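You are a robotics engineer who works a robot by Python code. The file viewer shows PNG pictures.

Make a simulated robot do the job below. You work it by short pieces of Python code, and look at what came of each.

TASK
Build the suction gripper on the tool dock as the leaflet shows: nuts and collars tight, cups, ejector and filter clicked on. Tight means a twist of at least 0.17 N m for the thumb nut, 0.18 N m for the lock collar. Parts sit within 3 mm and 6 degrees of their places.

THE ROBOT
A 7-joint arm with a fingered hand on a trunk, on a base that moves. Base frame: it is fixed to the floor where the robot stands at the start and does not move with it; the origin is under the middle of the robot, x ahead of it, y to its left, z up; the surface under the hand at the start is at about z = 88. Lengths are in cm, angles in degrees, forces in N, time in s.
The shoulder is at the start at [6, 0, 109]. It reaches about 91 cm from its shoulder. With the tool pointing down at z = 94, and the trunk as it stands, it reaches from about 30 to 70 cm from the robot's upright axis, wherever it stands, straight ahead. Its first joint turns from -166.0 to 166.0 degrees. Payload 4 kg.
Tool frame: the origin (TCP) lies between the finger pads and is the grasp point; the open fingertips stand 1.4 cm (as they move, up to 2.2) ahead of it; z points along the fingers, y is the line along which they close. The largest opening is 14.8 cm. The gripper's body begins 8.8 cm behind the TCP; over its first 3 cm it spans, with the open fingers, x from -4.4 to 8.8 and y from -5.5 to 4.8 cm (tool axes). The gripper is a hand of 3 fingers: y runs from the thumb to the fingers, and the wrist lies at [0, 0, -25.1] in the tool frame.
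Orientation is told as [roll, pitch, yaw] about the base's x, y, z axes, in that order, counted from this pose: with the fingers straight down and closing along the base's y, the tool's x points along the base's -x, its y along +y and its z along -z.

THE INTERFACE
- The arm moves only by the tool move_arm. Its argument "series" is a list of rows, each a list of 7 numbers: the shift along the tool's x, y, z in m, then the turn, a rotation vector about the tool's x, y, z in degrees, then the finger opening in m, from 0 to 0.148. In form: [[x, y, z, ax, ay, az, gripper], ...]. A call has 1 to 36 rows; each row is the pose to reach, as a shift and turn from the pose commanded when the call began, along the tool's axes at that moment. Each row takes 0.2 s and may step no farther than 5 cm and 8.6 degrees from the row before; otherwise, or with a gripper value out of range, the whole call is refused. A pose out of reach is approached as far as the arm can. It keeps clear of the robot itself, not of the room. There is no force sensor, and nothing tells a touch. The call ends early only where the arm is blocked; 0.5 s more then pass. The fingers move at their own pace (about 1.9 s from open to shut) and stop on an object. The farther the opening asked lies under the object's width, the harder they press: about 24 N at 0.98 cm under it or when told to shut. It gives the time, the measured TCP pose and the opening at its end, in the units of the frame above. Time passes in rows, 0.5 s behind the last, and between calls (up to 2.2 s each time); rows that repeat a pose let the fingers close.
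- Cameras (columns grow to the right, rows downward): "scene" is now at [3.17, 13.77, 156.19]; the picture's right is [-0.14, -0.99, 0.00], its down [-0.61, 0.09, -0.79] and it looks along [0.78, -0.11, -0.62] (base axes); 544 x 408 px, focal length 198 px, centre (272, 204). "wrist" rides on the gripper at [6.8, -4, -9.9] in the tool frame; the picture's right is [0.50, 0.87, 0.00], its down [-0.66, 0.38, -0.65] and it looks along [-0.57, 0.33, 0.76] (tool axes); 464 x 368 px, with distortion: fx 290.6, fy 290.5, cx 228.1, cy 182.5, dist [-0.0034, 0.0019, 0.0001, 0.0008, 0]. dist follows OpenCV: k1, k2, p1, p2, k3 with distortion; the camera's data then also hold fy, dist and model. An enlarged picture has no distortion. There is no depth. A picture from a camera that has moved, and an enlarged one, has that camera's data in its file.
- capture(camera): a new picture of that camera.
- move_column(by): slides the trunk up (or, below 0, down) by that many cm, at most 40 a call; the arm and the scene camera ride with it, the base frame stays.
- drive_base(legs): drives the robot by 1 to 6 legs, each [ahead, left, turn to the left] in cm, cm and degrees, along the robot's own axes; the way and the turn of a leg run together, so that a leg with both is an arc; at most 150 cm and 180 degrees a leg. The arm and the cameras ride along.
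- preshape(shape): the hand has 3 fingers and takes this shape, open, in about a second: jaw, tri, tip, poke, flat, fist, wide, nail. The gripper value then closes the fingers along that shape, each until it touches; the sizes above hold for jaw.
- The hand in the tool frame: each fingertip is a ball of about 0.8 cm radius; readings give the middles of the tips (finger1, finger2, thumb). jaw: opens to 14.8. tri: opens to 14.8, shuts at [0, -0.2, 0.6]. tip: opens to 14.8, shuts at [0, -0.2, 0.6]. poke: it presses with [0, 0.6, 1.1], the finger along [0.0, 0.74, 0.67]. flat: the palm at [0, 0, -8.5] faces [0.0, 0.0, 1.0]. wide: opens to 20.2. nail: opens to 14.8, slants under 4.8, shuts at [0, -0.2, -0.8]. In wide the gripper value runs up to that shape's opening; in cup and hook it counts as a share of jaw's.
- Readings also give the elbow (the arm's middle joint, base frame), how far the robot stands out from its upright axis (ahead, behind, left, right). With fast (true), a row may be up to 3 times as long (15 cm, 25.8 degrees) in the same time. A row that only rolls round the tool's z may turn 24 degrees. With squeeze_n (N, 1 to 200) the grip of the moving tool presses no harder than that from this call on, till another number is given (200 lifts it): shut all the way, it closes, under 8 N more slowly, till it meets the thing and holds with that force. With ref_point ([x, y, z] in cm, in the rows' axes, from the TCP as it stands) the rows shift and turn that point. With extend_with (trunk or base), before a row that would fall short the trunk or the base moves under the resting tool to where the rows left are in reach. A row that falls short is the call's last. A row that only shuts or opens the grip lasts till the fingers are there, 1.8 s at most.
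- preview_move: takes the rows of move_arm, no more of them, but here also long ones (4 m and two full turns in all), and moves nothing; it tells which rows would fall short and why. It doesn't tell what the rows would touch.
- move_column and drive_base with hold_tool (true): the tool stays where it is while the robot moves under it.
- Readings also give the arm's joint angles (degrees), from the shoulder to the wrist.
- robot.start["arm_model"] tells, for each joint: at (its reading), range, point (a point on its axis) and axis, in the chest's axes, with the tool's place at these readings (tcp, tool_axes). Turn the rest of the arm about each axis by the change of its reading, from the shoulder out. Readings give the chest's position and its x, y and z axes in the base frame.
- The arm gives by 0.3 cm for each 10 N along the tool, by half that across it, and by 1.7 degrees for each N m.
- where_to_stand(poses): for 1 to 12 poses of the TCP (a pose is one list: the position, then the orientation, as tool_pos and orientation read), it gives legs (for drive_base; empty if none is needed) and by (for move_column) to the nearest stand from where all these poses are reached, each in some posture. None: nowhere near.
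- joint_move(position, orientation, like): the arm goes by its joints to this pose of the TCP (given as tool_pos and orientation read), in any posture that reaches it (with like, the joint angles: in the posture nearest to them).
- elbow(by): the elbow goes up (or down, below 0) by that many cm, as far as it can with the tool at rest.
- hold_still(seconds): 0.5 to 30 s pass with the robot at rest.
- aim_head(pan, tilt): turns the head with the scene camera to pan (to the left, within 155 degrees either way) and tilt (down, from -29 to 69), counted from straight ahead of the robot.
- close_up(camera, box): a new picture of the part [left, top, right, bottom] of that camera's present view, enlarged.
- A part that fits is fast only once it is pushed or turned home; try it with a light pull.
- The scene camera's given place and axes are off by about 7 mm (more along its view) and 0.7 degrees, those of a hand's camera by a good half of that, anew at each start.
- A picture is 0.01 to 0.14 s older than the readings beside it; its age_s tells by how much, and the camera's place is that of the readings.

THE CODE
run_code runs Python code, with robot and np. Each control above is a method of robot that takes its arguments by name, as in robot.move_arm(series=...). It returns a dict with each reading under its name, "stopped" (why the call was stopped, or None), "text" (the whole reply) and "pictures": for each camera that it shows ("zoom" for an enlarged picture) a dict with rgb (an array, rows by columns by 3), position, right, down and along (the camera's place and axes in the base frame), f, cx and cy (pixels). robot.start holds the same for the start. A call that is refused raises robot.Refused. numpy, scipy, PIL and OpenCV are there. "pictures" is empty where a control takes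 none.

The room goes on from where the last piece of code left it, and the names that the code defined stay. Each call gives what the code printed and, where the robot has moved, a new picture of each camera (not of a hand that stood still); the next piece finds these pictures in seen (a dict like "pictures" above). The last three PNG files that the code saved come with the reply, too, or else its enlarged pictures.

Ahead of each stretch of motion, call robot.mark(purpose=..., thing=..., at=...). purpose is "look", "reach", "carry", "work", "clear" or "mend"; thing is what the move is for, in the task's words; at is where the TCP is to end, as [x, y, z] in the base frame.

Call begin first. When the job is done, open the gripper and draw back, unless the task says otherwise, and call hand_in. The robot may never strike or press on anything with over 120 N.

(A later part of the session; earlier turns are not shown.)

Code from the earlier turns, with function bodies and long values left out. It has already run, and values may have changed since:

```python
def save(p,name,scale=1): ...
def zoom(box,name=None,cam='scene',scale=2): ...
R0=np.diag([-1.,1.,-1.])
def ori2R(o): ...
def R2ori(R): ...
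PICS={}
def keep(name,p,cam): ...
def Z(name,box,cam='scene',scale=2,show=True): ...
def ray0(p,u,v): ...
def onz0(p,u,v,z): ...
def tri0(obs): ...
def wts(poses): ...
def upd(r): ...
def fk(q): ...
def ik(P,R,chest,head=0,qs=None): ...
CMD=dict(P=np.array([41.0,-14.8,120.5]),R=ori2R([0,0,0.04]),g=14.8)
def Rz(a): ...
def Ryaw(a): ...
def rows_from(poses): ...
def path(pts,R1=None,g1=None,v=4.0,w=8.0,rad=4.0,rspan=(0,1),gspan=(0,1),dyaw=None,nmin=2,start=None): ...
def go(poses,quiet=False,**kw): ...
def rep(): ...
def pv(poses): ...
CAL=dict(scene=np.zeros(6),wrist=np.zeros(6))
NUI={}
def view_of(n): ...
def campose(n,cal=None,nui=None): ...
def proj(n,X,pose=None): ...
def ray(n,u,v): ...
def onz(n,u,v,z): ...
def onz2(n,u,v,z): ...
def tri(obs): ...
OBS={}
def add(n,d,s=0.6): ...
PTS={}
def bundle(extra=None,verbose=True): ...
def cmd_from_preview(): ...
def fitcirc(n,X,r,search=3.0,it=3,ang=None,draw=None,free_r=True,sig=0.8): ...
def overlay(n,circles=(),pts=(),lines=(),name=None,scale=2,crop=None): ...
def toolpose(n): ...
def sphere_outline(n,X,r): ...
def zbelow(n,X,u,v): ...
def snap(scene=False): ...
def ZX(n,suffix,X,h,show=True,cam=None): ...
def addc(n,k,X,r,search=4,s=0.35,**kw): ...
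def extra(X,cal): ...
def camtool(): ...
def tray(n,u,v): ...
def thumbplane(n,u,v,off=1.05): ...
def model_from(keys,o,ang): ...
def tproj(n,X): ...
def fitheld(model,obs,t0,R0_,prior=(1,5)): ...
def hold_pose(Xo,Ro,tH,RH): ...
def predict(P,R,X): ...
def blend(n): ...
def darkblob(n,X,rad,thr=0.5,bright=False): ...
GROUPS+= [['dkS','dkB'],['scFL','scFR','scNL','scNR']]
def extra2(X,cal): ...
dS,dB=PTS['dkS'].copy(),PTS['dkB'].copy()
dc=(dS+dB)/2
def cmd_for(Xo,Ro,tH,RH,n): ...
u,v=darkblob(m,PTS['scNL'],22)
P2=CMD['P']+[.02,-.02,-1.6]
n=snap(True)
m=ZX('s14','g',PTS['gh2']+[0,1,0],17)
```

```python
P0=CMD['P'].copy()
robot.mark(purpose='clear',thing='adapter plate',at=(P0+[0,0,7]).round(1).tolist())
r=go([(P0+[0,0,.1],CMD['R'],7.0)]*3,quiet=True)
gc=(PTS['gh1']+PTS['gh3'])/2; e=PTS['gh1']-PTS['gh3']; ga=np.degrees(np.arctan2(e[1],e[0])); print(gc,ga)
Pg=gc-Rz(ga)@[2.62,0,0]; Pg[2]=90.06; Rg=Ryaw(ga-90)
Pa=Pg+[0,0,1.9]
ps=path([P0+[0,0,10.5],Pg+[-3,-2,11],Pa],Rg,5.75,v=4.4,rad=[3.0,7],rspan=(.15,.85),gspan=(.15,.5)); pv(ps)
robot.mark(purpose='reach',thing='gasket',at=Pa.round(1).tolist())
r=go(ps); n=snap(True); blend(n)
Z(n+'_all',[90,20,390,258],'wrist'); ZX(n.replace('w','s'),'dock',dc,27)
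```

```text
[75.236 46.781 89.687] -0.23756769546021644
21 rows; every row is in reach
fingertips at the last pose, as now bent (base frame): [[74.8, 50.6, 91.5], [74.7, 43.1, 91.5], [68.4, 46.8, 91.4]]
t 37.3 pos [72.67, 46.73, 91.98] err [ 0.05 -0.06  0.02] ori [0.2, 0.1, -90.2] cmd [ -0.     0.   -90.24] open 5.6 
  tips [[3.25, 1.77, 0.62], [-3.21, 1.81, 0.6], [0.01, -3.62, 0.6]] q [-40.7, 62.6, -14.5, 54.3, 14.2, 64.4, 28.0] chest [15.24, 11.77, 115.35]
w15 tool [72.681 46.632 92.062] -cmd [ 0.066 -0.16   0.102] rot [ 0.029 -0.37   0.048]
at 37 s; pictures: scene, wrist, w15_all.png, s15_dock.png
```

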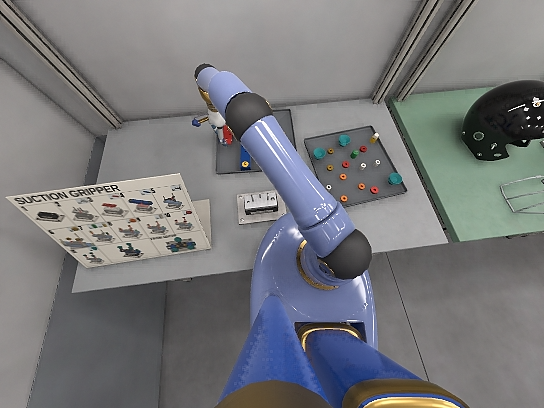

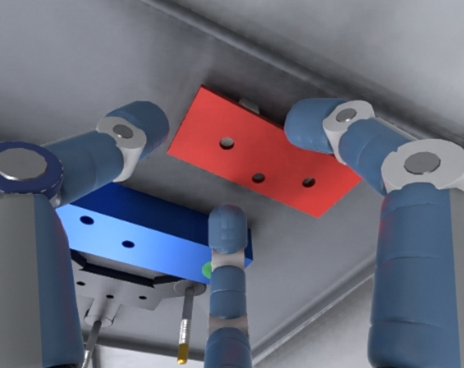

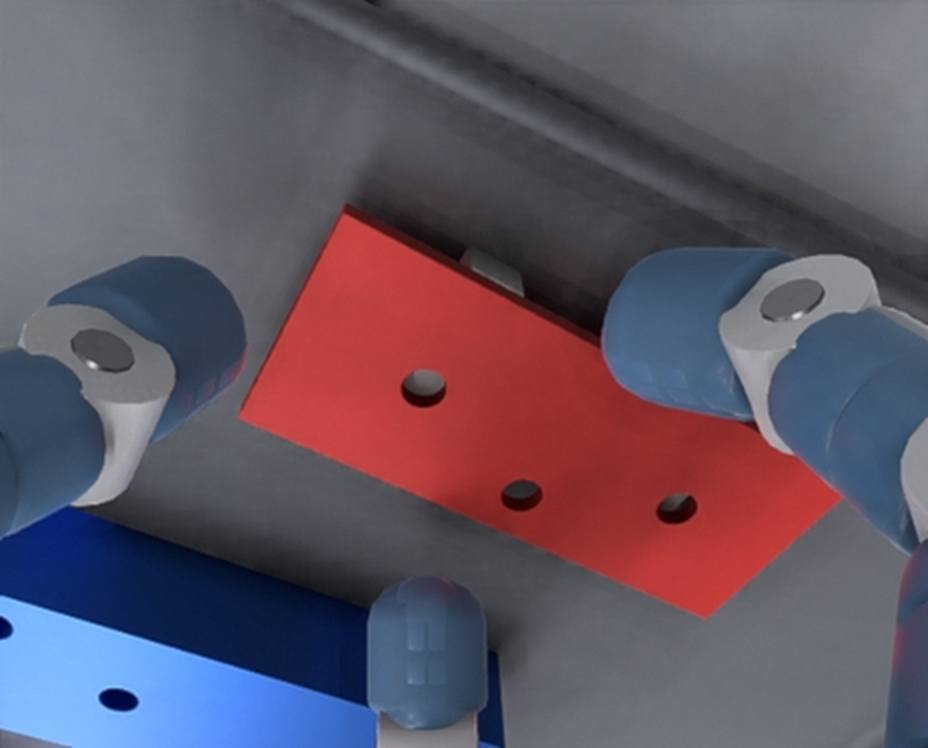

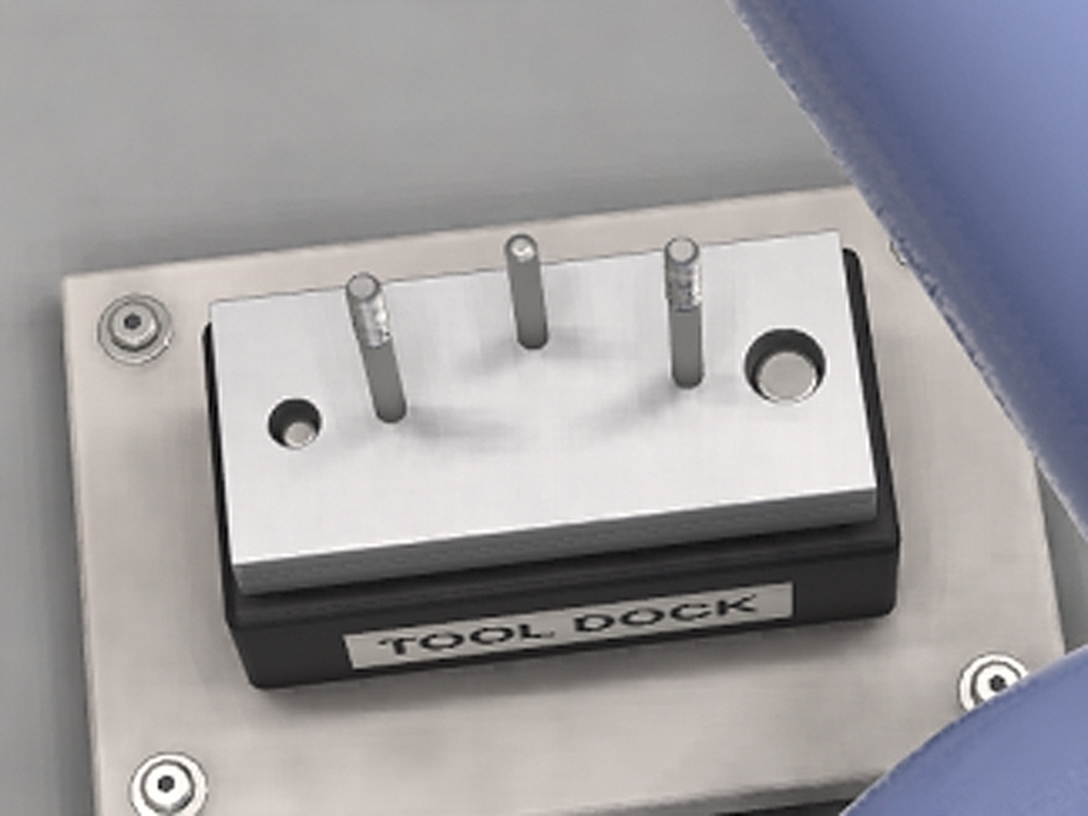

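```python
m='w15_all'
for k in('gh1','gh2','gh3','bh1'): addc(m,k,PTS[k],.345,4); print('   was',PTS[k])
add(m,dict(gNL=(344,212),gNR=(238,416),gFR=(709,619)),.7); add('s14_g',dict(gFL=(426,124),gFR=(711,125),gNR=(654,709),gNL=(354,708)),1.5)
m2='s15_dock'
for k,X,r0 in(('aS',[dS[0],dS[1],94.6],.455),('aB',[dB[0],dB[1],94.6],.685)): addc(m2,k,X,r0,5,s=.6)
add(m2,dict(sL=(364,287),sR=(681,250),sP=(521,245),aNL=(233,564),aNR=(875,487),aFL=(210,301),aFR=(838,230)),1.0)
for k in('scFL','scNL'): u,v=darkblob(m2,PTS[k],5); OBS[(m2,k)]=(u,v,.5)
F,sd=bundle(extra2,verbose=False); print(CAL,NUI['w15'])
for k in('gh1','gh2','gh3','gNL','gNR','gFR'): print(k,PTS[k])
print('under',zbelow(m,PTS['gNL'],346,203))
Pt,Rt=toolpose('w15'); gc=(PTS['gh1']+PTS['gh3'])/2; print('gasket centre in tool',Rt.T@(gc-Pt))
```

```text
w15_all gh1 [77.986 46.516 89.688] r 0.361 rms 0.22 used 0.99
   was [77.836 46.77  89.688]
w15_all gh2 [75.241 45.57  89.687] r 0.264 rms 0.46 used 0.46
   was [75.231 45.677 89.687]
w15_all gh3 [72.693 46.657 89.687] r 0.265 rms 0.46 used 0.72
   was [72.635 46.792 89.687]
w15_all bh1 [70.602 37.966 90.989] r 0.369 rms 0.26 used 1.00
   was [70.493 38.332 90.989]
s15_dock aS [41.326 35.45  94.6  ] r 0.466 rms 0.34 used 0.93
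s15_dock aB [42.444 26.926 94.6  ] r 0.714 rms 0.25 used 0.93
{'scene': array([-0.135, -0.058, -0.289,  0.487, -0.088, -0.223]), 'wrist': array([ 0.149, -0.05 ,  0.014,  0.033, -0.414,  0.353])} [-0.011  0.034 -0.082  0.116  0.011 -0.036]
gh1 [77.806 46.7   89.747]
gh2 [75.188 45.649 89.731]
gh3 [72.626 46.775 89.728]
gNL [70.267 48.71  89.793]
gNR [70.26  44.738 89.738]
gFR [80.239 44.718 89.784]
under 89.49
gasket centre in tool [-0.046  2.581  2.164]
at 37 s; pictures: none, as the robot has not moved
```

```python
m='w15_all'
for k,(u,v) in dict(gh1=(677,508),gh2=(522,495),gh3=(424,388)).items(): addc(m,k,onz2(m,u,v,PTS[k][2]),.355,2.5)
GROUPS[7]+=['gNL','gNR','gFR']
Z('w15_far',[40,170,260,368],'wrist')
m='w15_far'
for k in('bh2','h1','h2','h3'): 
    u,v=darkblob(m,PTS[k]+[0,-.2,0],12); print(k,2*u,2*v,onz(m,u,v,PTS[k][2])-PTS[k])
F,sd=bundle(extra2)
for k in('gh1','gh2','gh3','gNL','gNR','gFR','bh1','h1','dkS'): print(k,PTS[k])
```

```text
w15_all gh1 [77.842 46.653 89.747] r 0.356 rms 0.24 used 0.99
w15_all gh2 [75.256 45.559 89.731] r 0.359 rms 0.20 used 1.00
w15_all gh3 [72.659 46.674 89.728] r 0.361 rms 0.18 used 1.00
bh2 225.21295612778096 189.23657851694244 [ 0.056 -0.036  0.   ]
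h1 203.37076492050622 428.52420641730606 [0.082 0.03  0.   ]
h2 313.0894334818587 477.99506683641 [0.066 0.008 0.   ]
h3 437.2598972999835 481.53884379658774 [0.062 0.015 0.   ]
scene [-0.145 -0.031 -0.275  0.511 -0.077 -0.219] +- [0.109 0.106 0.118 0.074 0.077 0.077]
wrist [ 0.147 -0.061  0.006 -0.001 -0.431  0.356] +- [0.034 0.04  0.064 0.06  0.064 0.072]
s1 [ 0.018  0.023  0.004 -0.002 -0.047  0.04 ]
s14 [ 0.001  0.005  0.003  0.017 -0.017  0.006]
s15 [-0.007 -0.005 -0.    -0.015  0.018  0.004]
s3 [-0.013 -0.001  0.014  0.018  0.01  -0.027]
s5 [-0.017 -0.023 -0.006  0.021  0.001 -0.033]
s6 [-0.003 -0.002 -0.004 -0.007 -0.005  0.002]
s8 [-0.001 -0.002 -0.005 -0.018  0.02  -0.005]
w0 [ 0.005 -0.003 -0.026 -0.014  0.038 -0.014]
w12 [ 0.014 -0.001  0.045  0.027 -0.041 -0.001]
w13 [ 0.021 -0.011 -0.01  -0.014 -0.014 -0.014]
w15 [-0.039  0.077 -0.071  0.08   0.029 -0.019]
w3 [ 0.02  -0.018 -0.012 -0.035 -0.009 -0.067]
w4 [ 0.002  0.021  0.002  0.014 -0.003  0.054]
w5 [-0.008 -0.033  0.043  0.009  0.011 -0.047]
w6 [-0.015 -0.069  0.043 -0.09  -0.031  0.019]
s1_tray2 rms 0.38 worst filt 0.9
w0_tray2 rms 0.28 worst nut2 0.6
s1_tray1 rms 0.64 worst studL 1.8
w0_tray1 rms 0.75 worst pin 1.5
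s3_tray2 rms 0.25 worst green 0.4
s3_tray1 rms 0.48 worst mFR 1.1
w3_tray1 rms 0.38 worst stemB 0.8
w4_tray2 rms 0.44 worst filt 1.0
w4_sp rms 0.47 worst stemB 0.9
w5_sp rms 0.64 worst stemB 1.2
w5_ad rms 0.51 worst stemC 1.0
s5_tray1 rms 0.55 worst adNL 1.2
w6_all rms 0.19 worst adNR 0.3
s6_ad rms 0.60 worst stemC 1.1
w6_top rms 0.45 worst adFL 0.6
w6_studs rms 0.68 worst adFR 1.1
s8_dock rms 0.24 worst dkB 0.4
s3_dock rms 0.68 worst dkS 1.3
w12_scFR rms 0.77 worst scFR 0.8
w12_tray rms 0.23 worst mFL 0.6
w12_scNL rms 1.25 worst scNL 1.2
w12_pins rms 0.40 worst dkS 0.5
w13_scNL rms 0.13 worst scNL 0.1
w15_all rms 0.21 worst gNR 0.4
s14_g rms 0.90 worst gNR 1.2
s15_dock rms 0.11 worst scNL 0.1
gh1 [77.803 46.695 89.767]
gh2 [75.208 45.61  89.766]
gh3 [72.614 46.725 89.766]
gNL [70.236 48.734 89.767]
gNR [70.219 44.773 89.765]
gFR [80.228 44.739 89.767]
bh1 [70.495 38.285 91.048]
h1 [68.868 28.709 89.269]
dkS [41.298 35.397 94.224]
at 37 s; pictures: w15_far.png
```

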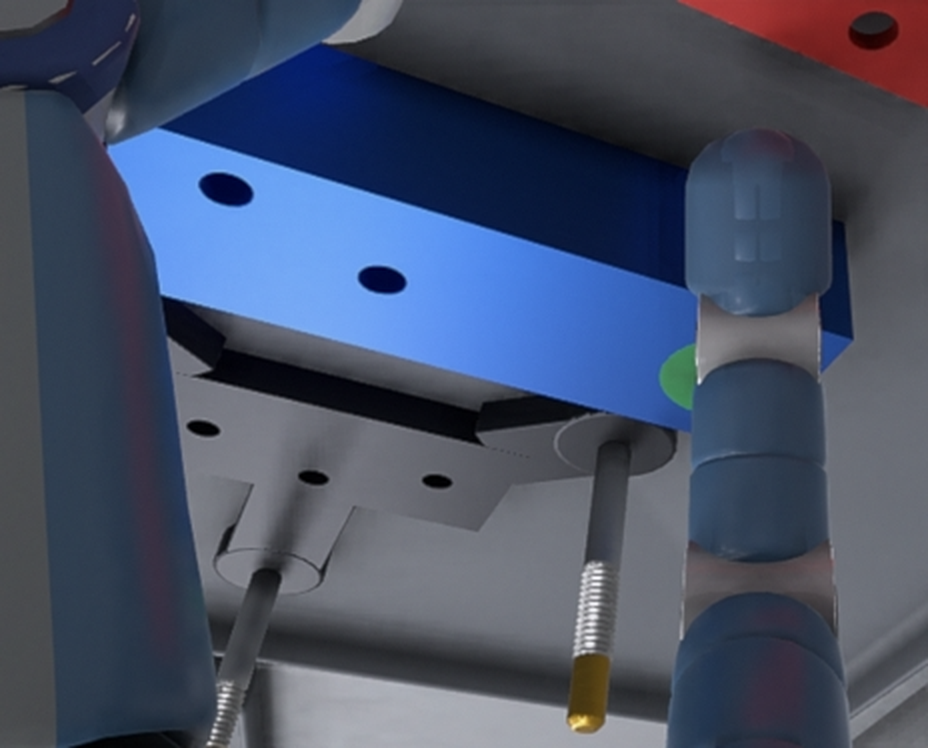

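```python
m='w15_far'
for k in('bh2','h1','h2','h3'): addc(m,k,onz(m,*darkblob(m,PTS[k],12),PTS[k][2]),.345,2.5,s=.5)
F,sd=bundle(extra2,verbose=False); print(CAL,NUI['w15'])
Pt,Rt=toolpose('w15'); gc=(PTS['gh1']+PTS['gh3'])/2; print(gc,'gasket centre in tool',Rt.T@(gc-Pt))
want=gc-Rz(ga)@[2.62,0,0]; want[2]=gc[2]-.27+.6
Pg=CMD['P']+(want-Pt); print(Pg)
robot.mark(purpose='reach',thing='gasket',at=Pg.round(1).tolist())
r=go(path([Pg],v=.9),quiet=True)
r=go([(Pg,CMD['R'],3.7)],squeeze_n=10); n=snap(); blend(n)
Z(n+'_all',[120,70,400,292],'wrist')
```

```text
w15_far bh2 [67.869 39.293 91.049] r 0.371 rms 0.23 used 1.00
w15_far h1 [68.913 28.747 89.269] r 0.327 rms 0.24 used 1.00
w15_far h2 [71.546 27.753 89.269] r 0.325 rms 0.29 used 1.00
w15_far h3 [74.093 28.96  89.272] r 0.325 rms 0.29 used 1.00
{'scene': array([-0.156, -0.027, -0.269,  0.513, -0.068, -0.219]), 'wrist': array([ 0.148, -0.062,  0.004,  0.001, -0.44 ,  0.363])} [-0.046  0.084 -0.057  0.08   0.034 -0.064]
[75.202 46.705 89.768] gasket centre in tool [-0.117  2.61   2.16 ]
[72.611 46.678 90.136]
t 39.4 pos [72.45, 46.66, 90.2] err [-0.16 -0.02  0.06] ori [0.2, 0.1, -90.2] cmd [ -0.     0.   -90.24] open 4.4 
  tips [[2.55, 1.4, 0.52], [-2.49, 1.38, 0.5], [-0.03, -2.8, 0.46]] q [-40.6, 63.9, -14.1, 55.1, 14.3, 62.2, 27.8] chest [15.25, 11.77, 115.35]
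w16 tool [72.548 46.689 90.167] -cmd [-0.063  0.011  0.031] rot [ 0.039 -0.17  -0.024]
at 39 s; pictures: scene, wrist, w16_all.png
```

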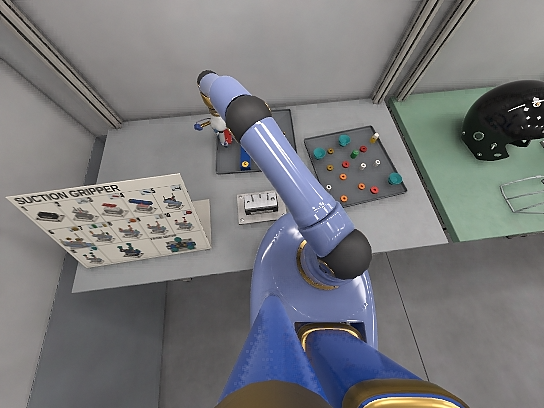

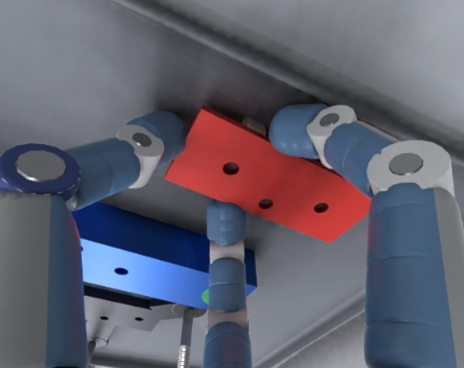

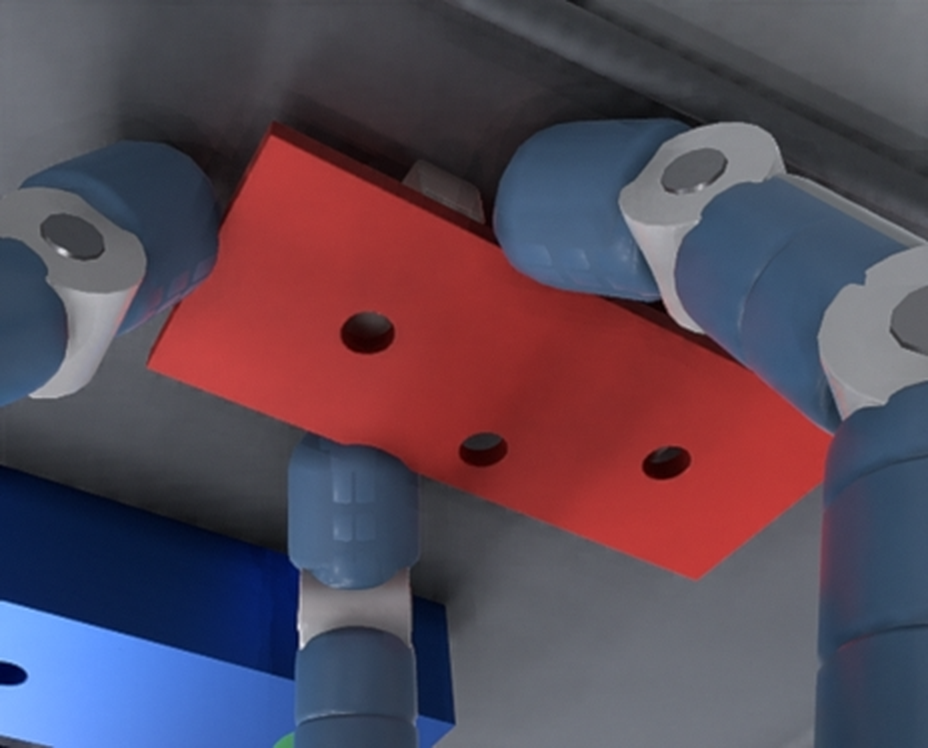

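```python
GK=dict(hL=[0,2.6,0],hR=[0,-2.6,0],hP=[1.1,0,0],NR=[-2,-5,0],FR=[2,-5,0],FL=[2,5,0],NL=[-2,5,0])
def heldcirc(m,u,v,ztool,r,search=2.5,**kw):
    Pt,Rt=toolpose(m); C,d=tray(m,u/2,v/2); X=Pt+Rt@(C+d*(ztool-C[2])/d[2])
    c,rr,rms,sh=fitcirc(m,X,r,search,**kw); print('  circ r %.3f rms %.2f used %.2f'%(rr,rms,sh)); return 2*proj(m,c)
m='w16_all'
tH,RH=fitheld(GK,[(m,'hR',*heldcirc(m,368,332,.35,.355),.3),(m,'hP',*heldcirc(m,483,450,.35,.355),.3),(m,'hL',*heldcirc(m,666,463,.35,.355),.3),(m,'NR',272,133,.7),(m,'FR',147,366,.7),(m,'FL',698,580,.7)],np.array([0,2.6,.35]),R0)
dS,dB=PTS['dkS'].copy(),PTS['dkB'].copy()
m2='s15_dock'; ZA=dS[2]+.47
aS=onz(m2,*OBS[(m2,'aS')][:2],ZA); aB=onz(m2,*OBS[(m2,'aB')][:2],ZA); ac=(aS+aB)/2; e=aS-aB; da=np.degrees(np.arctan2(-e[0],e[1])); print(ac,da,(dS+dB)/2)
def D(x,y,z): return np.array([ac[0],ac[1],0])+Rz(da)@np.array([x,y,0.])+[0,0,z]
ST=[D(0,2.6,ZA+5.23),D(0,-2.6,ZA+5.23),D(1.1,0,ZA+3.7)]
for off in([2.5,0,2],[3,0,2],[3,1,2.5],[3.5,2,3],[3,2.5,4]):
    P,R=hold_pose(D(off[0],off[1],ZA+5.23+off[2]),Rz(da),tH,RH); print(off,P.round(1),predict(P,R,ST).tolist())
Ph,Rh=hold_pose(D(3.2,1.2,ZA+5.23+2.5),Rz(da),tH,RH); Rh=Ryaw(R2ori(Rh)[2])
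ps=path([Pg+[0,0,13],Ph+[5,1,1.5],Ph],Rh,v=4.2,rad=[9,4],rspan=(.15,.9)); pv(ps)
robot.mark(purpose='carry',thing='gasket',at=Ph.round(1).tolist())
r=go(ps); n=snap(True); blend(n)
Z(n+'_all',[120,40,400,262],'wrist'); Z(n+'_top',[130,0,370,190],'wrist')
```

```text
circ r 0.363 rms 0.23 used 1.00
  circ r 0.360 rms 0.24 used 1.00
  circ r 0.359 rms 0.25 used 1.00
held [ 0.049  2.774  0.328  0.288  0.091 -0.458] +- [0.022 0.016 0.032 0.269 0.493 0.171] res [ 0.6 -0.5 -0.1 -0.4  0.3 -0.  -0.7  0.8 -0.4  0.5 -0.8  1. ]
[41.844 31.151 94.693] 7.435785594211527 [41.844 31.138 94.223]
[2.5, 0, 2] [ 44.7  28.7 102.2] [[345.0, 149.0], [258.0, 103.0], [285.0, 129.0]]
[3, 0, 2] [ 45.2  28.8 102.2] [[352.0, 142.0], [264.0, 93.0], [291.0, 121.0]]
[3, 1, 2.5] [ 45.1  29.8 102.7] [[334.0, 128.0], [244.0, 78.0], [274.0, 109.0]]
[3.5, 2, 3] [ 45.4  30.8 103.2] [[322.0, 106.0], [230.0, 53.0], [263.0, 88.0]]
[3, 2.5, 4] [ 44.9  31.3 104.2] [[304.0, 101.0], [215.0, 50.0], [248.0, 84.0]]
20 rows; every row is in reach
fingertips at the last pose, as now bent (base frame): [[42.5, 31.1, 102.2], [47.6, 31.7, 102.2], [45.6, 27.2, 102.2]]
t 43.9 pos [45.22, 30.02, 102.73] err [-0.03  0.01 -0.01] ori [-0.1, 0.2, 7.0] cmd [-0.    0.    6.98] open 4.31 
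  tips [[2.57, 1.51, 0.65], [-2.51, 1.44, 0.58], [0.05, -2.55, 0.51]] q [-33.8, 2.8, 3.5, 134.0, -0.2, 43.4, -59.6] chest [15.28, 11.8, 115.5]
w17 tool [ 45.247  29.958 102.826] -cmd [ 0.    -0.048  0.089] rot [0.002 0.217 0.056]
at 44 s; pictures: scene, wrist, w17_all.png, w17_top.png
```

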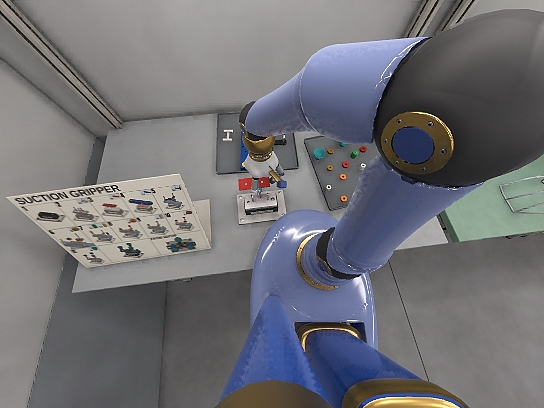

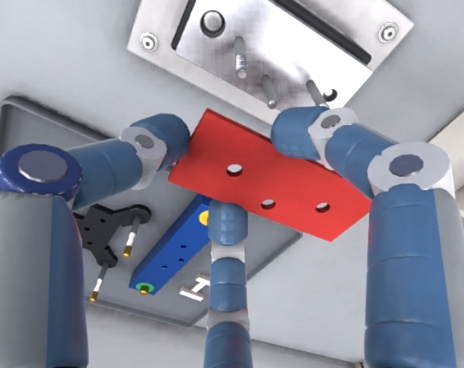

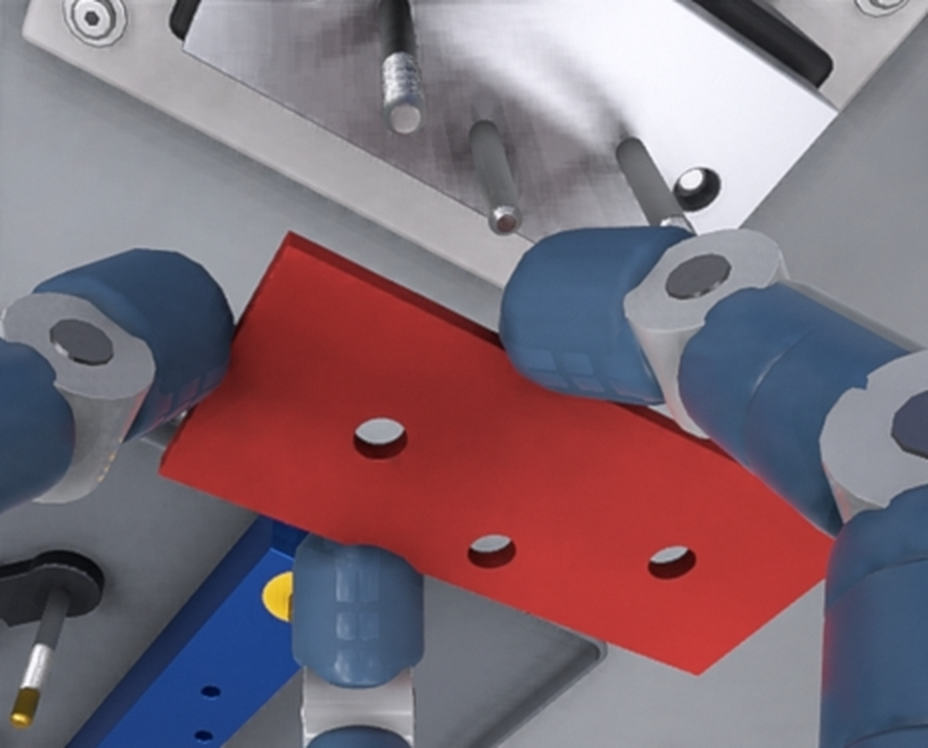

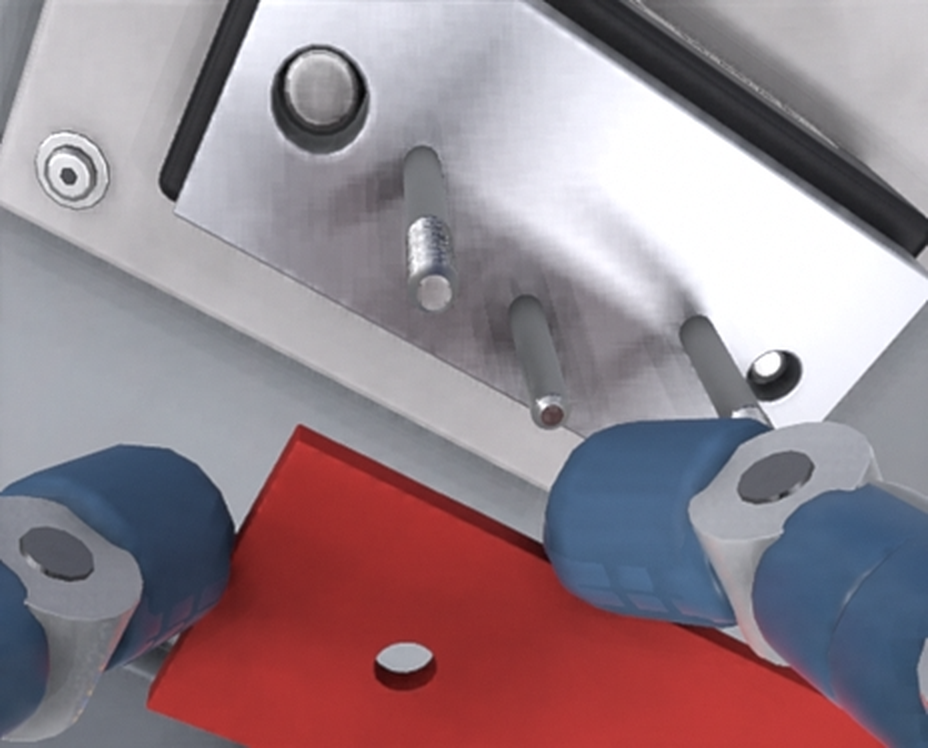

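```python
m='w17_top'
addc(m,'aB',onz2(m,321,100,ZA),.685,3,ang=np.r_[-130:110:5]); addc(m,'aS',onz2(m,774,375,ZA),.455,2.5)
add(m,dict(sR=(434,293),sP=(552,414),aFR=(174,211)),.5)
for k in('scFR','scNL'):
    mm=ZX('w17',k,PTS[k],25,show=False); u,v=darkblob(mm,PTS[k],22); OBS[(mm,k)]=(u,v,2.0)
Z('w17_tray',[60,190,240,333],'wrist',show=False)
for k in('h1','h2','h3','bh1','bh2','bh3'): addc('w17_tray',k,onz('w17_tray',*darkblob('w17_tray',PTS[k],10),PTS[k][2]),.345,2.5,s=.5)
GROUPS.append(['aB','aS','aFR','aNL','aNR','aFL'])
def extra3(X,cal):
    r=extra2(X,cal); ac_=(X['aS']+X['aB'])/2; e=(X['aS']-X['aB']); r.append((np.linalg.norm(e)-8.58)/.01); e=e/np.linalg.norm(e); n_=np.array([e[1],-e[0],0])
    for k,(a,b,c) in dict(sR=(0,-2.6,5.23),sL=(0,2.6,5.23),sP=(1.1,0,3.7)).items():
        if k in X: r+=list((X[k]-ac_-a*n_-b*e-[0,0,c])/[.015,.015,.04])
    return r
F,sd=bundle(extra3,verbose=False); print(CAL,NUI['w17'])
for k in('aB','aS','sR','sP','dkS','dkB'): print(k,PTS[k],sd[F.index(k)].round(2))
ac=(PTS['aS']+PTS['aB'])/2; e=PTS['aS']-PTS['aB']; da=np.degrees(np.arctan2(-e[0],e[1])); ZA=ac[2]; print(ac,da)
m='w17_all'
tH,RH=fitheld(GK,[(m,'hR',*heldcirc(m,380,438,.35,.355),.3),(m,'hP',*heldcirc(m,492,551,.35,.355),.3),(m,'hL',*heldcirc(m,672,562,.35,.355),.3),(m,'NR',287,242,.7),(m,'FR',158,471,.7),(m,'FL',699,676,.7)],np.array([0,2.6,.35]),R0)
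overlay('w17_top',circles=[(D(0,-2.6,ZA+5.23),.19),(D(1.1,0,ZA+3.7),.15),(D(0,-2.6,ZA),.3),(D(0,2.6,ZA),.3),(D(1.1,0,ZA),.3),(PTS['aB'],.685),(PTS['aS'],.455)])
```

```text
w17_top aB [42.468 26.88  94.693] r 0.704 rms 0.17 used 1.00
w17_top aS [41.347 35.402 94.693] r 0.444 rms 0.44 used 0.93
w17_tray h1 [68.916 28.72  89.263] r 0.339 rms 0.23 used 1.00
w17_tray h2 [71.558 27.726 89.263] r 0.333 rms 0.19 used 1.00
w17_tray h3 [74.098 28.931 89.266] r 0.331 rms 0.23 used 1.00
w17_tray bh1 [70.529 38.281 91.052] r 0.328 rms 0.31 used 0.99
w17_tray bh2 [67.891 39.293 91.049] r 0.337 rms 0.38 used 0.97
w17_tray bh3 [65.326 38.093 91.05 ] r 0.341 rms 0.31 used 1.00
{'scene': array([-0.134, -0.048, -0.251,  0.51 , -0.081, -0.216]), 'wrist': array([ 0.158, -0.062,  0.01 , -0.008, -0.459,  0.361])} [-0.031  0.    -0.014 -0.012 -0.016 -0.01 ]
aB [42.441 26.885 94.692] [0.05 0.04 0.07]
aS [41.324 35.394 94.692] [0.05 0.04 0.07]
sR [42.229 28.569 99.945] [0.05 0.04 0.08]
sP [42.98  31.284 98.414] [0.05 0.04 0.08]
dkS [41.307 35.392 94.237] [0.05 0.04 0.08]
dkB [42.4   26.879 94.237] [0.04 0.04 0.08]
[41.882 31.139 94.692] 7.483211655158478
  circ r 0.361 rms 0.32 used 0.92
  circ r 0.356 rms 0.29 used 1.00
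  circ r 0.353 rms 0.28 used 0.97
held [0.038 2.957 0.368 1.872 0.448 0.148] +- [0.023 0.018 0.034 0.26  0.482 0.168] res [-0.3 -1.  -0.  -0.8  0.4  0.4  0.6  1.1 -0.4  1.4 -0.4  0.7]
at 44 s; pictures: w17_top.png
```

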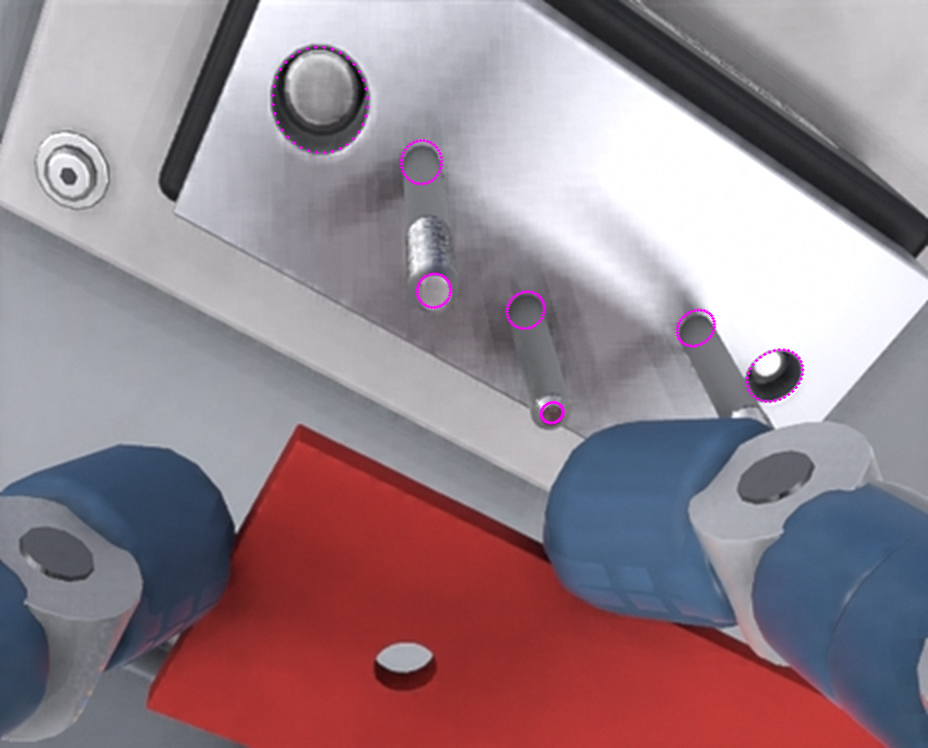

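```python
P1,R1=cmd_for(D(0,0,ZA+5.24+.33+.2),Rz(da),tH,RH,'w17'); print(P1,R2ori(R1))
ps=path([P1+[0,0,1.2],P1],R1,v=1.6,rad=1.2,rspan=(0,.7)); pv(ps+path([P1-[0,0,4.9]],start=ps[-1]))
robot.mark(purpose='carry',thing='gasket',at=P1.round(1).tolist())
r=go(ps); n=snap(True); blend(n)
Z(n+'_all',[160,90,360,249],'wrist'); ZX(n.replace('w','s'),'dock',D(0,0,99),25)
```

```text
[ 42.345  28.215 100.727] [ 1.909 -0.575  7.607]
7 rows; every row is in reach
fingertips at the last pose, as now bent (base frame): [[39.6, 29.3, 95.3], [44.7, 29.9, 95.3], [42.7, 25.6, 95.2]]
t 45.2 pos [42.34, 28.24, 100.77] err [-0.01  0.03  0.04] ori [1.6, -0.6, 7.5] cmd [ 1.91 -0.57  7.61] open 4.28 
  tips [[2.52, 1.65, 0.51], [-2.51, 1.44, 0.58], [0.04, -2.69, 0.51]] q [-33.3, -0.4, 3.5, 142.8, 1.9, 36.4, -62.2] chest [15.28, 11.81, 115.5]
w18 tool [ 42.17   28.267 100.824] -cmd [-0.176  0.053  0.098] rot [-0.264 -0.017 -0.07 ]
at 45 s; pictures: scene, wrist, w18_all.png, s18_dock.png
```

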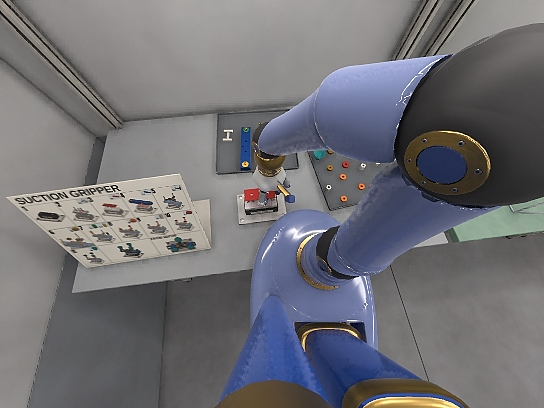

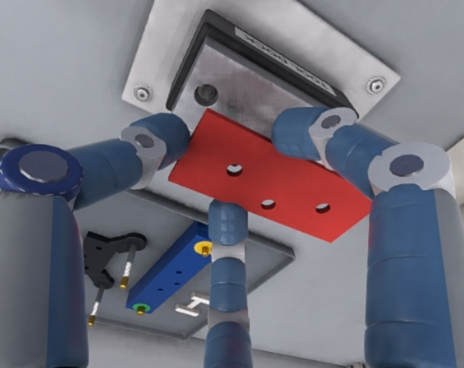

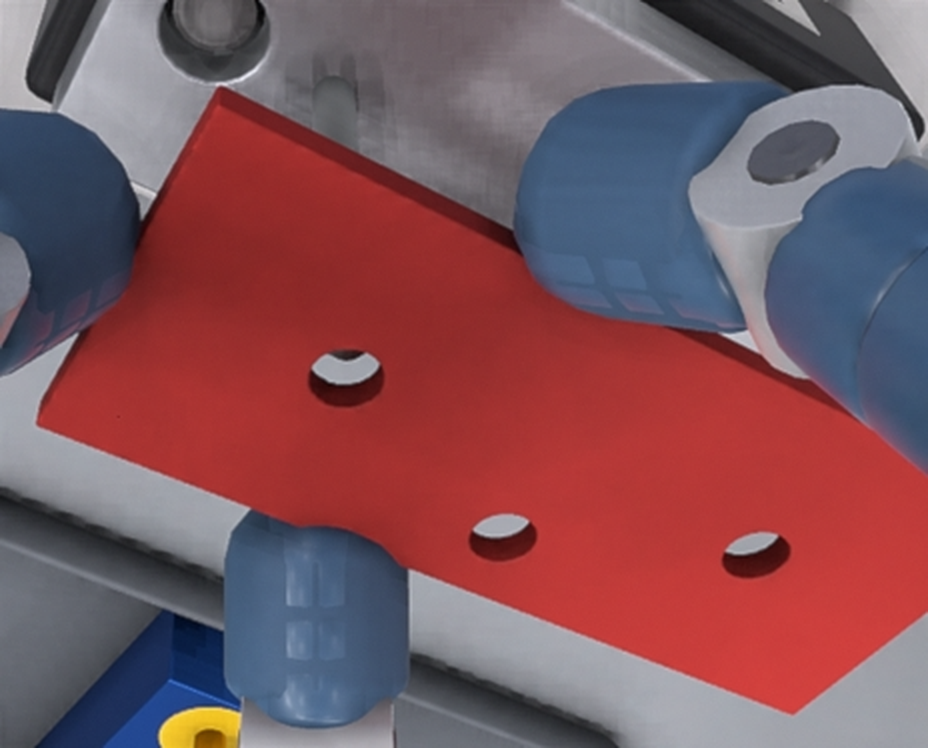

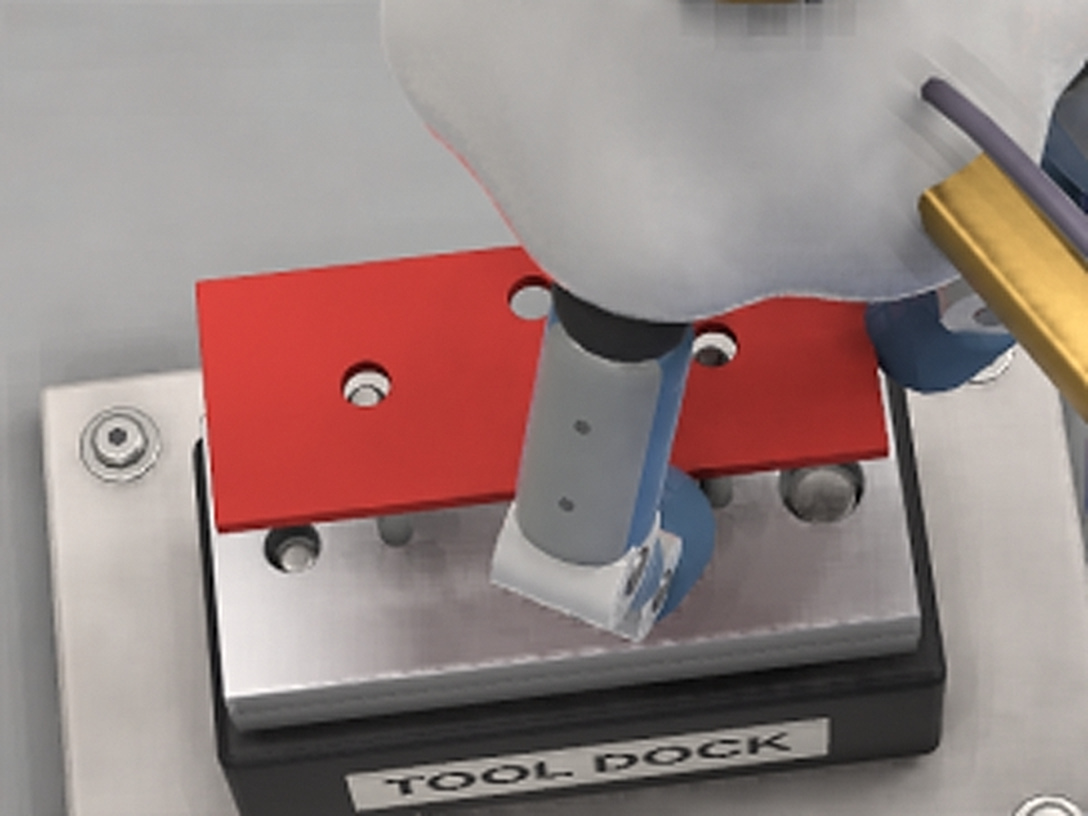

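```python
m='s18_dock'; zg=ZA+5.24+.53
def loc(X): return (Rz(da).T@(np.array(X)-[ac[0],ac[1],0])).round(3)
for nm,(u,v),(a,b) in(('L',(366,384),(366,397)),('R',(713,344),(711,356))):
    c=fitcirc(m,onz2(m,u,v,zg),.355,2.5); print(nm,loc(c[0]),c[1:],'stud',loc(onz2(m,a,b,ZA+5.24)))
overlay(m,circles=[(D(0,2.6,ZA+5.24),.19),(D(0,-2.6,ZA+5.24),.19)])
overlay('w18_all',circles=[(D(0,2.6,ZA+5.24),.19),(D(0,-2.6,ZA+5.24),.19),(D(0,-2.6,ZA),.25),(PTS['aB'],.685),(D(0,2.6,zg),.355,(0,255,0)),(D(0,-2.6,zg),.355,(0,255,0))])
```

```text
L [  0.064   2.586 100.462] (np.float64(0.3604703251917519), 0.41125996919123264, 0.7222222222222222) stud [ 0.094  2.629 99.932]
R [  0.043  -2.62  100.462] (np.float64(0.36042156339221076), 0.36289655536510296, 0.5416666666666666) stud [ 0.109 -2.582 99.932]
at 45 s; pictures: s18_dock.png, w18_all.png
```

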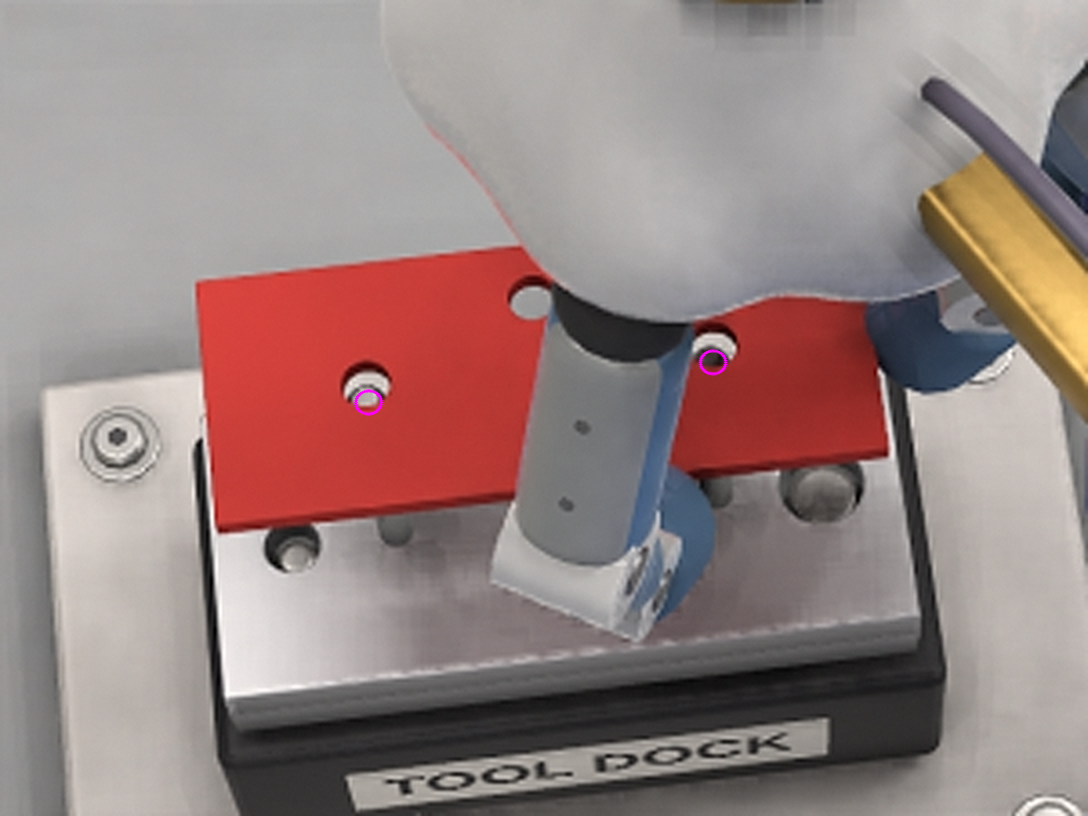

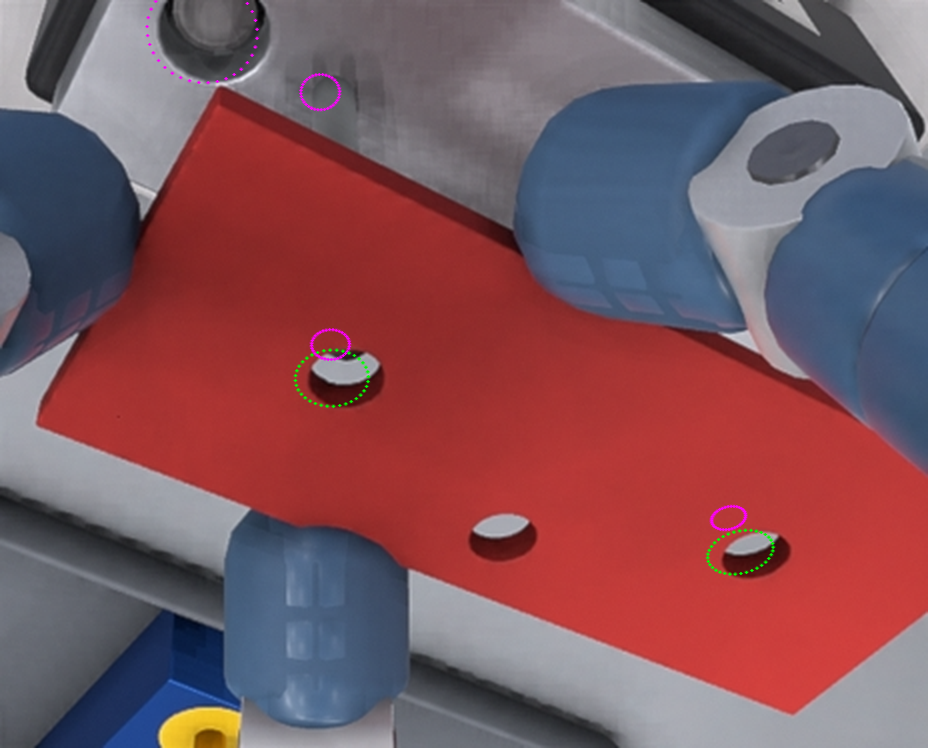

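```python
def Z(name,box,cam='scene',scale=2,show=True):
    z=robot.close_up(camera=cam,box=[float(b) for b in box])['pictures']['zoom']
    d=keep(name,z,cam)
    if cam=='wrist' and 'blend' in PICS.get(view_of(name),{}): blend(view_of(name))
    if show: save(z,name+'.png',scale)
    return d
for v in [k for k in PICS if k[0]=='w' and '_' not in k]: blend(v)
F,sd=bundle(extra3,verbose=False); print(CAL,{k:v for k,v in NUI.items() if k[0]=='w'})
P1=CMD['P'].copy(); P2=P1+[.02,.01,0]; P2[2]=96.17
ps=path([P1+[.02,.01,-1.0]],v=.35)
robot.mark(purpose='carry',thing='gasket',at=P2.round(1).tolist())
r=go(ps); n=snap(); blend(n); Z(n+'_all',[160,90,360,249],'wrist')
```

```text
{'scene': array([-0.13 ,  0.018, -0.24 ,  0.541, -0.104, -0.223]), 'wrist': array([ 0.158, -0.051,  0.004,  0.03 , -0.42 ,  0.377])} {'w0': array([ 0.01 ,  0.004, -0.032, -0.018,  0.025, -0.015]), 'w12': array([ 0.032, -0.01 ,  0.012, -0.003,  0.04 ,  0.009]), 'w3': array([ 0.024, -0.016, -0.01 , -0.043, -0.025, -0.065]), 'w4': array([-0.002,  0.027, -0.006,  0.019,  0.008,  0.068]), 'w5': array([-0.007, -0.021,  0.021,  0.009,  0.012, -0.031]), 'w6': array([-0.012, -0.042,  0.024, -0.074, -0.029,  0.027]), 'w13': array([ 0.008,  0.001,  0.001,  0.002, -0.006, -0.005]), 'w15': array([-0.015,  0.039, -0.008,  0.032, -0.01 , -0.062]), 'w17': array([-0.03 , -0.009,  0.003,  0.003, -0.029,  0.004])}
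t 46.7 pos [42.37, 28.28, 99.7] err [ 0.    0.06 -0.03] ori [2.1, -0.6, 7.5] cmd [ 1.91 -0.57  7.61] open 4.29 
  tips [[2.64, 1.51, 0.56], [-2.51, 1.44, 0.58], [0.04, -2.69, 0.51]] q [-33.1, 1.1, 3.4, 143.5, 2.6, 33.9, -63.1] chest [15.27, 11.8, 115.5]
w19 tool [42.254 28.371 99.815] -cmd [-0.111  0.146  0.088] rot [ 0.261  0.042 -0.119]
at 47 s; pictures: scene, wrist, w19_all.png
```

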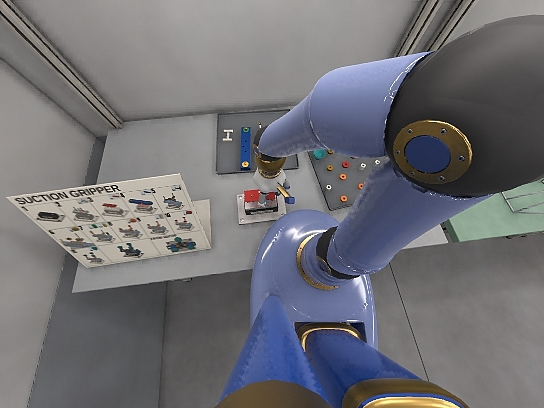

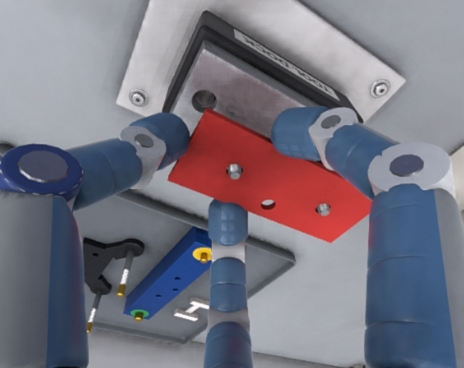

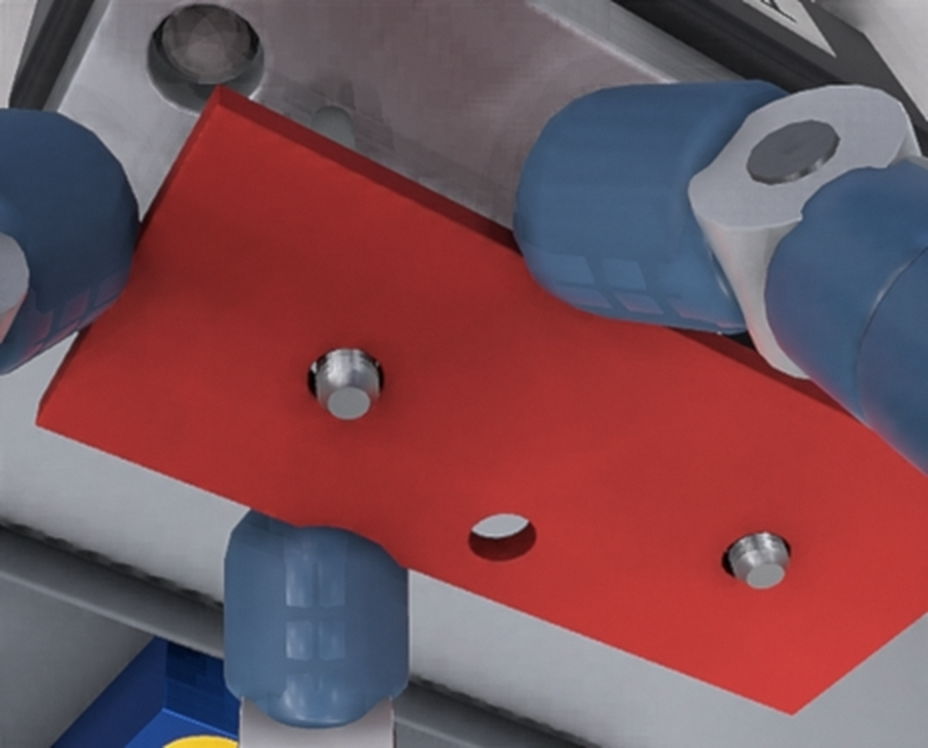

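```python
robot.mark(purpose='carry',thing='gasket',at=P2.round(1).tolist())
r=go(path([P2],v=.8)); n=snap(); blend(n); Z(n+'_all',[160,90,360,249],'wrist')
Pt,Rt=toolpose(n)
hR=heldcirc(n+'_all',346,378,.37,.355); print(hR)
```

```text
t 48.7 pos [42.42, 28.31, 96.19] err [0.05 0.09 0.02] ori [2.1, -0.6, 7.5] cmd [ 1.91 -0.57  7.61] open 4.35 
  tips [[2.63, 1.61, 0.38], [-2.53, 1.35, 0.49], [0.04, -2.69, 0.51]] q [-33.0, 7.5, 3.6, 145.3, 2.4, 25.7, -63.1] chest [15.27, 11.8, 115.5]
w20 tool [42.37  28.236 96.216] -cmd [0.004 0.011 0.046] rot [ 0.223  0.003 -0.106]
  circ r 0.378 rms 0.36 used 0.72
[347.166 379.081]
at 49 s; pictures: scene, wrist, w20_all.png
```

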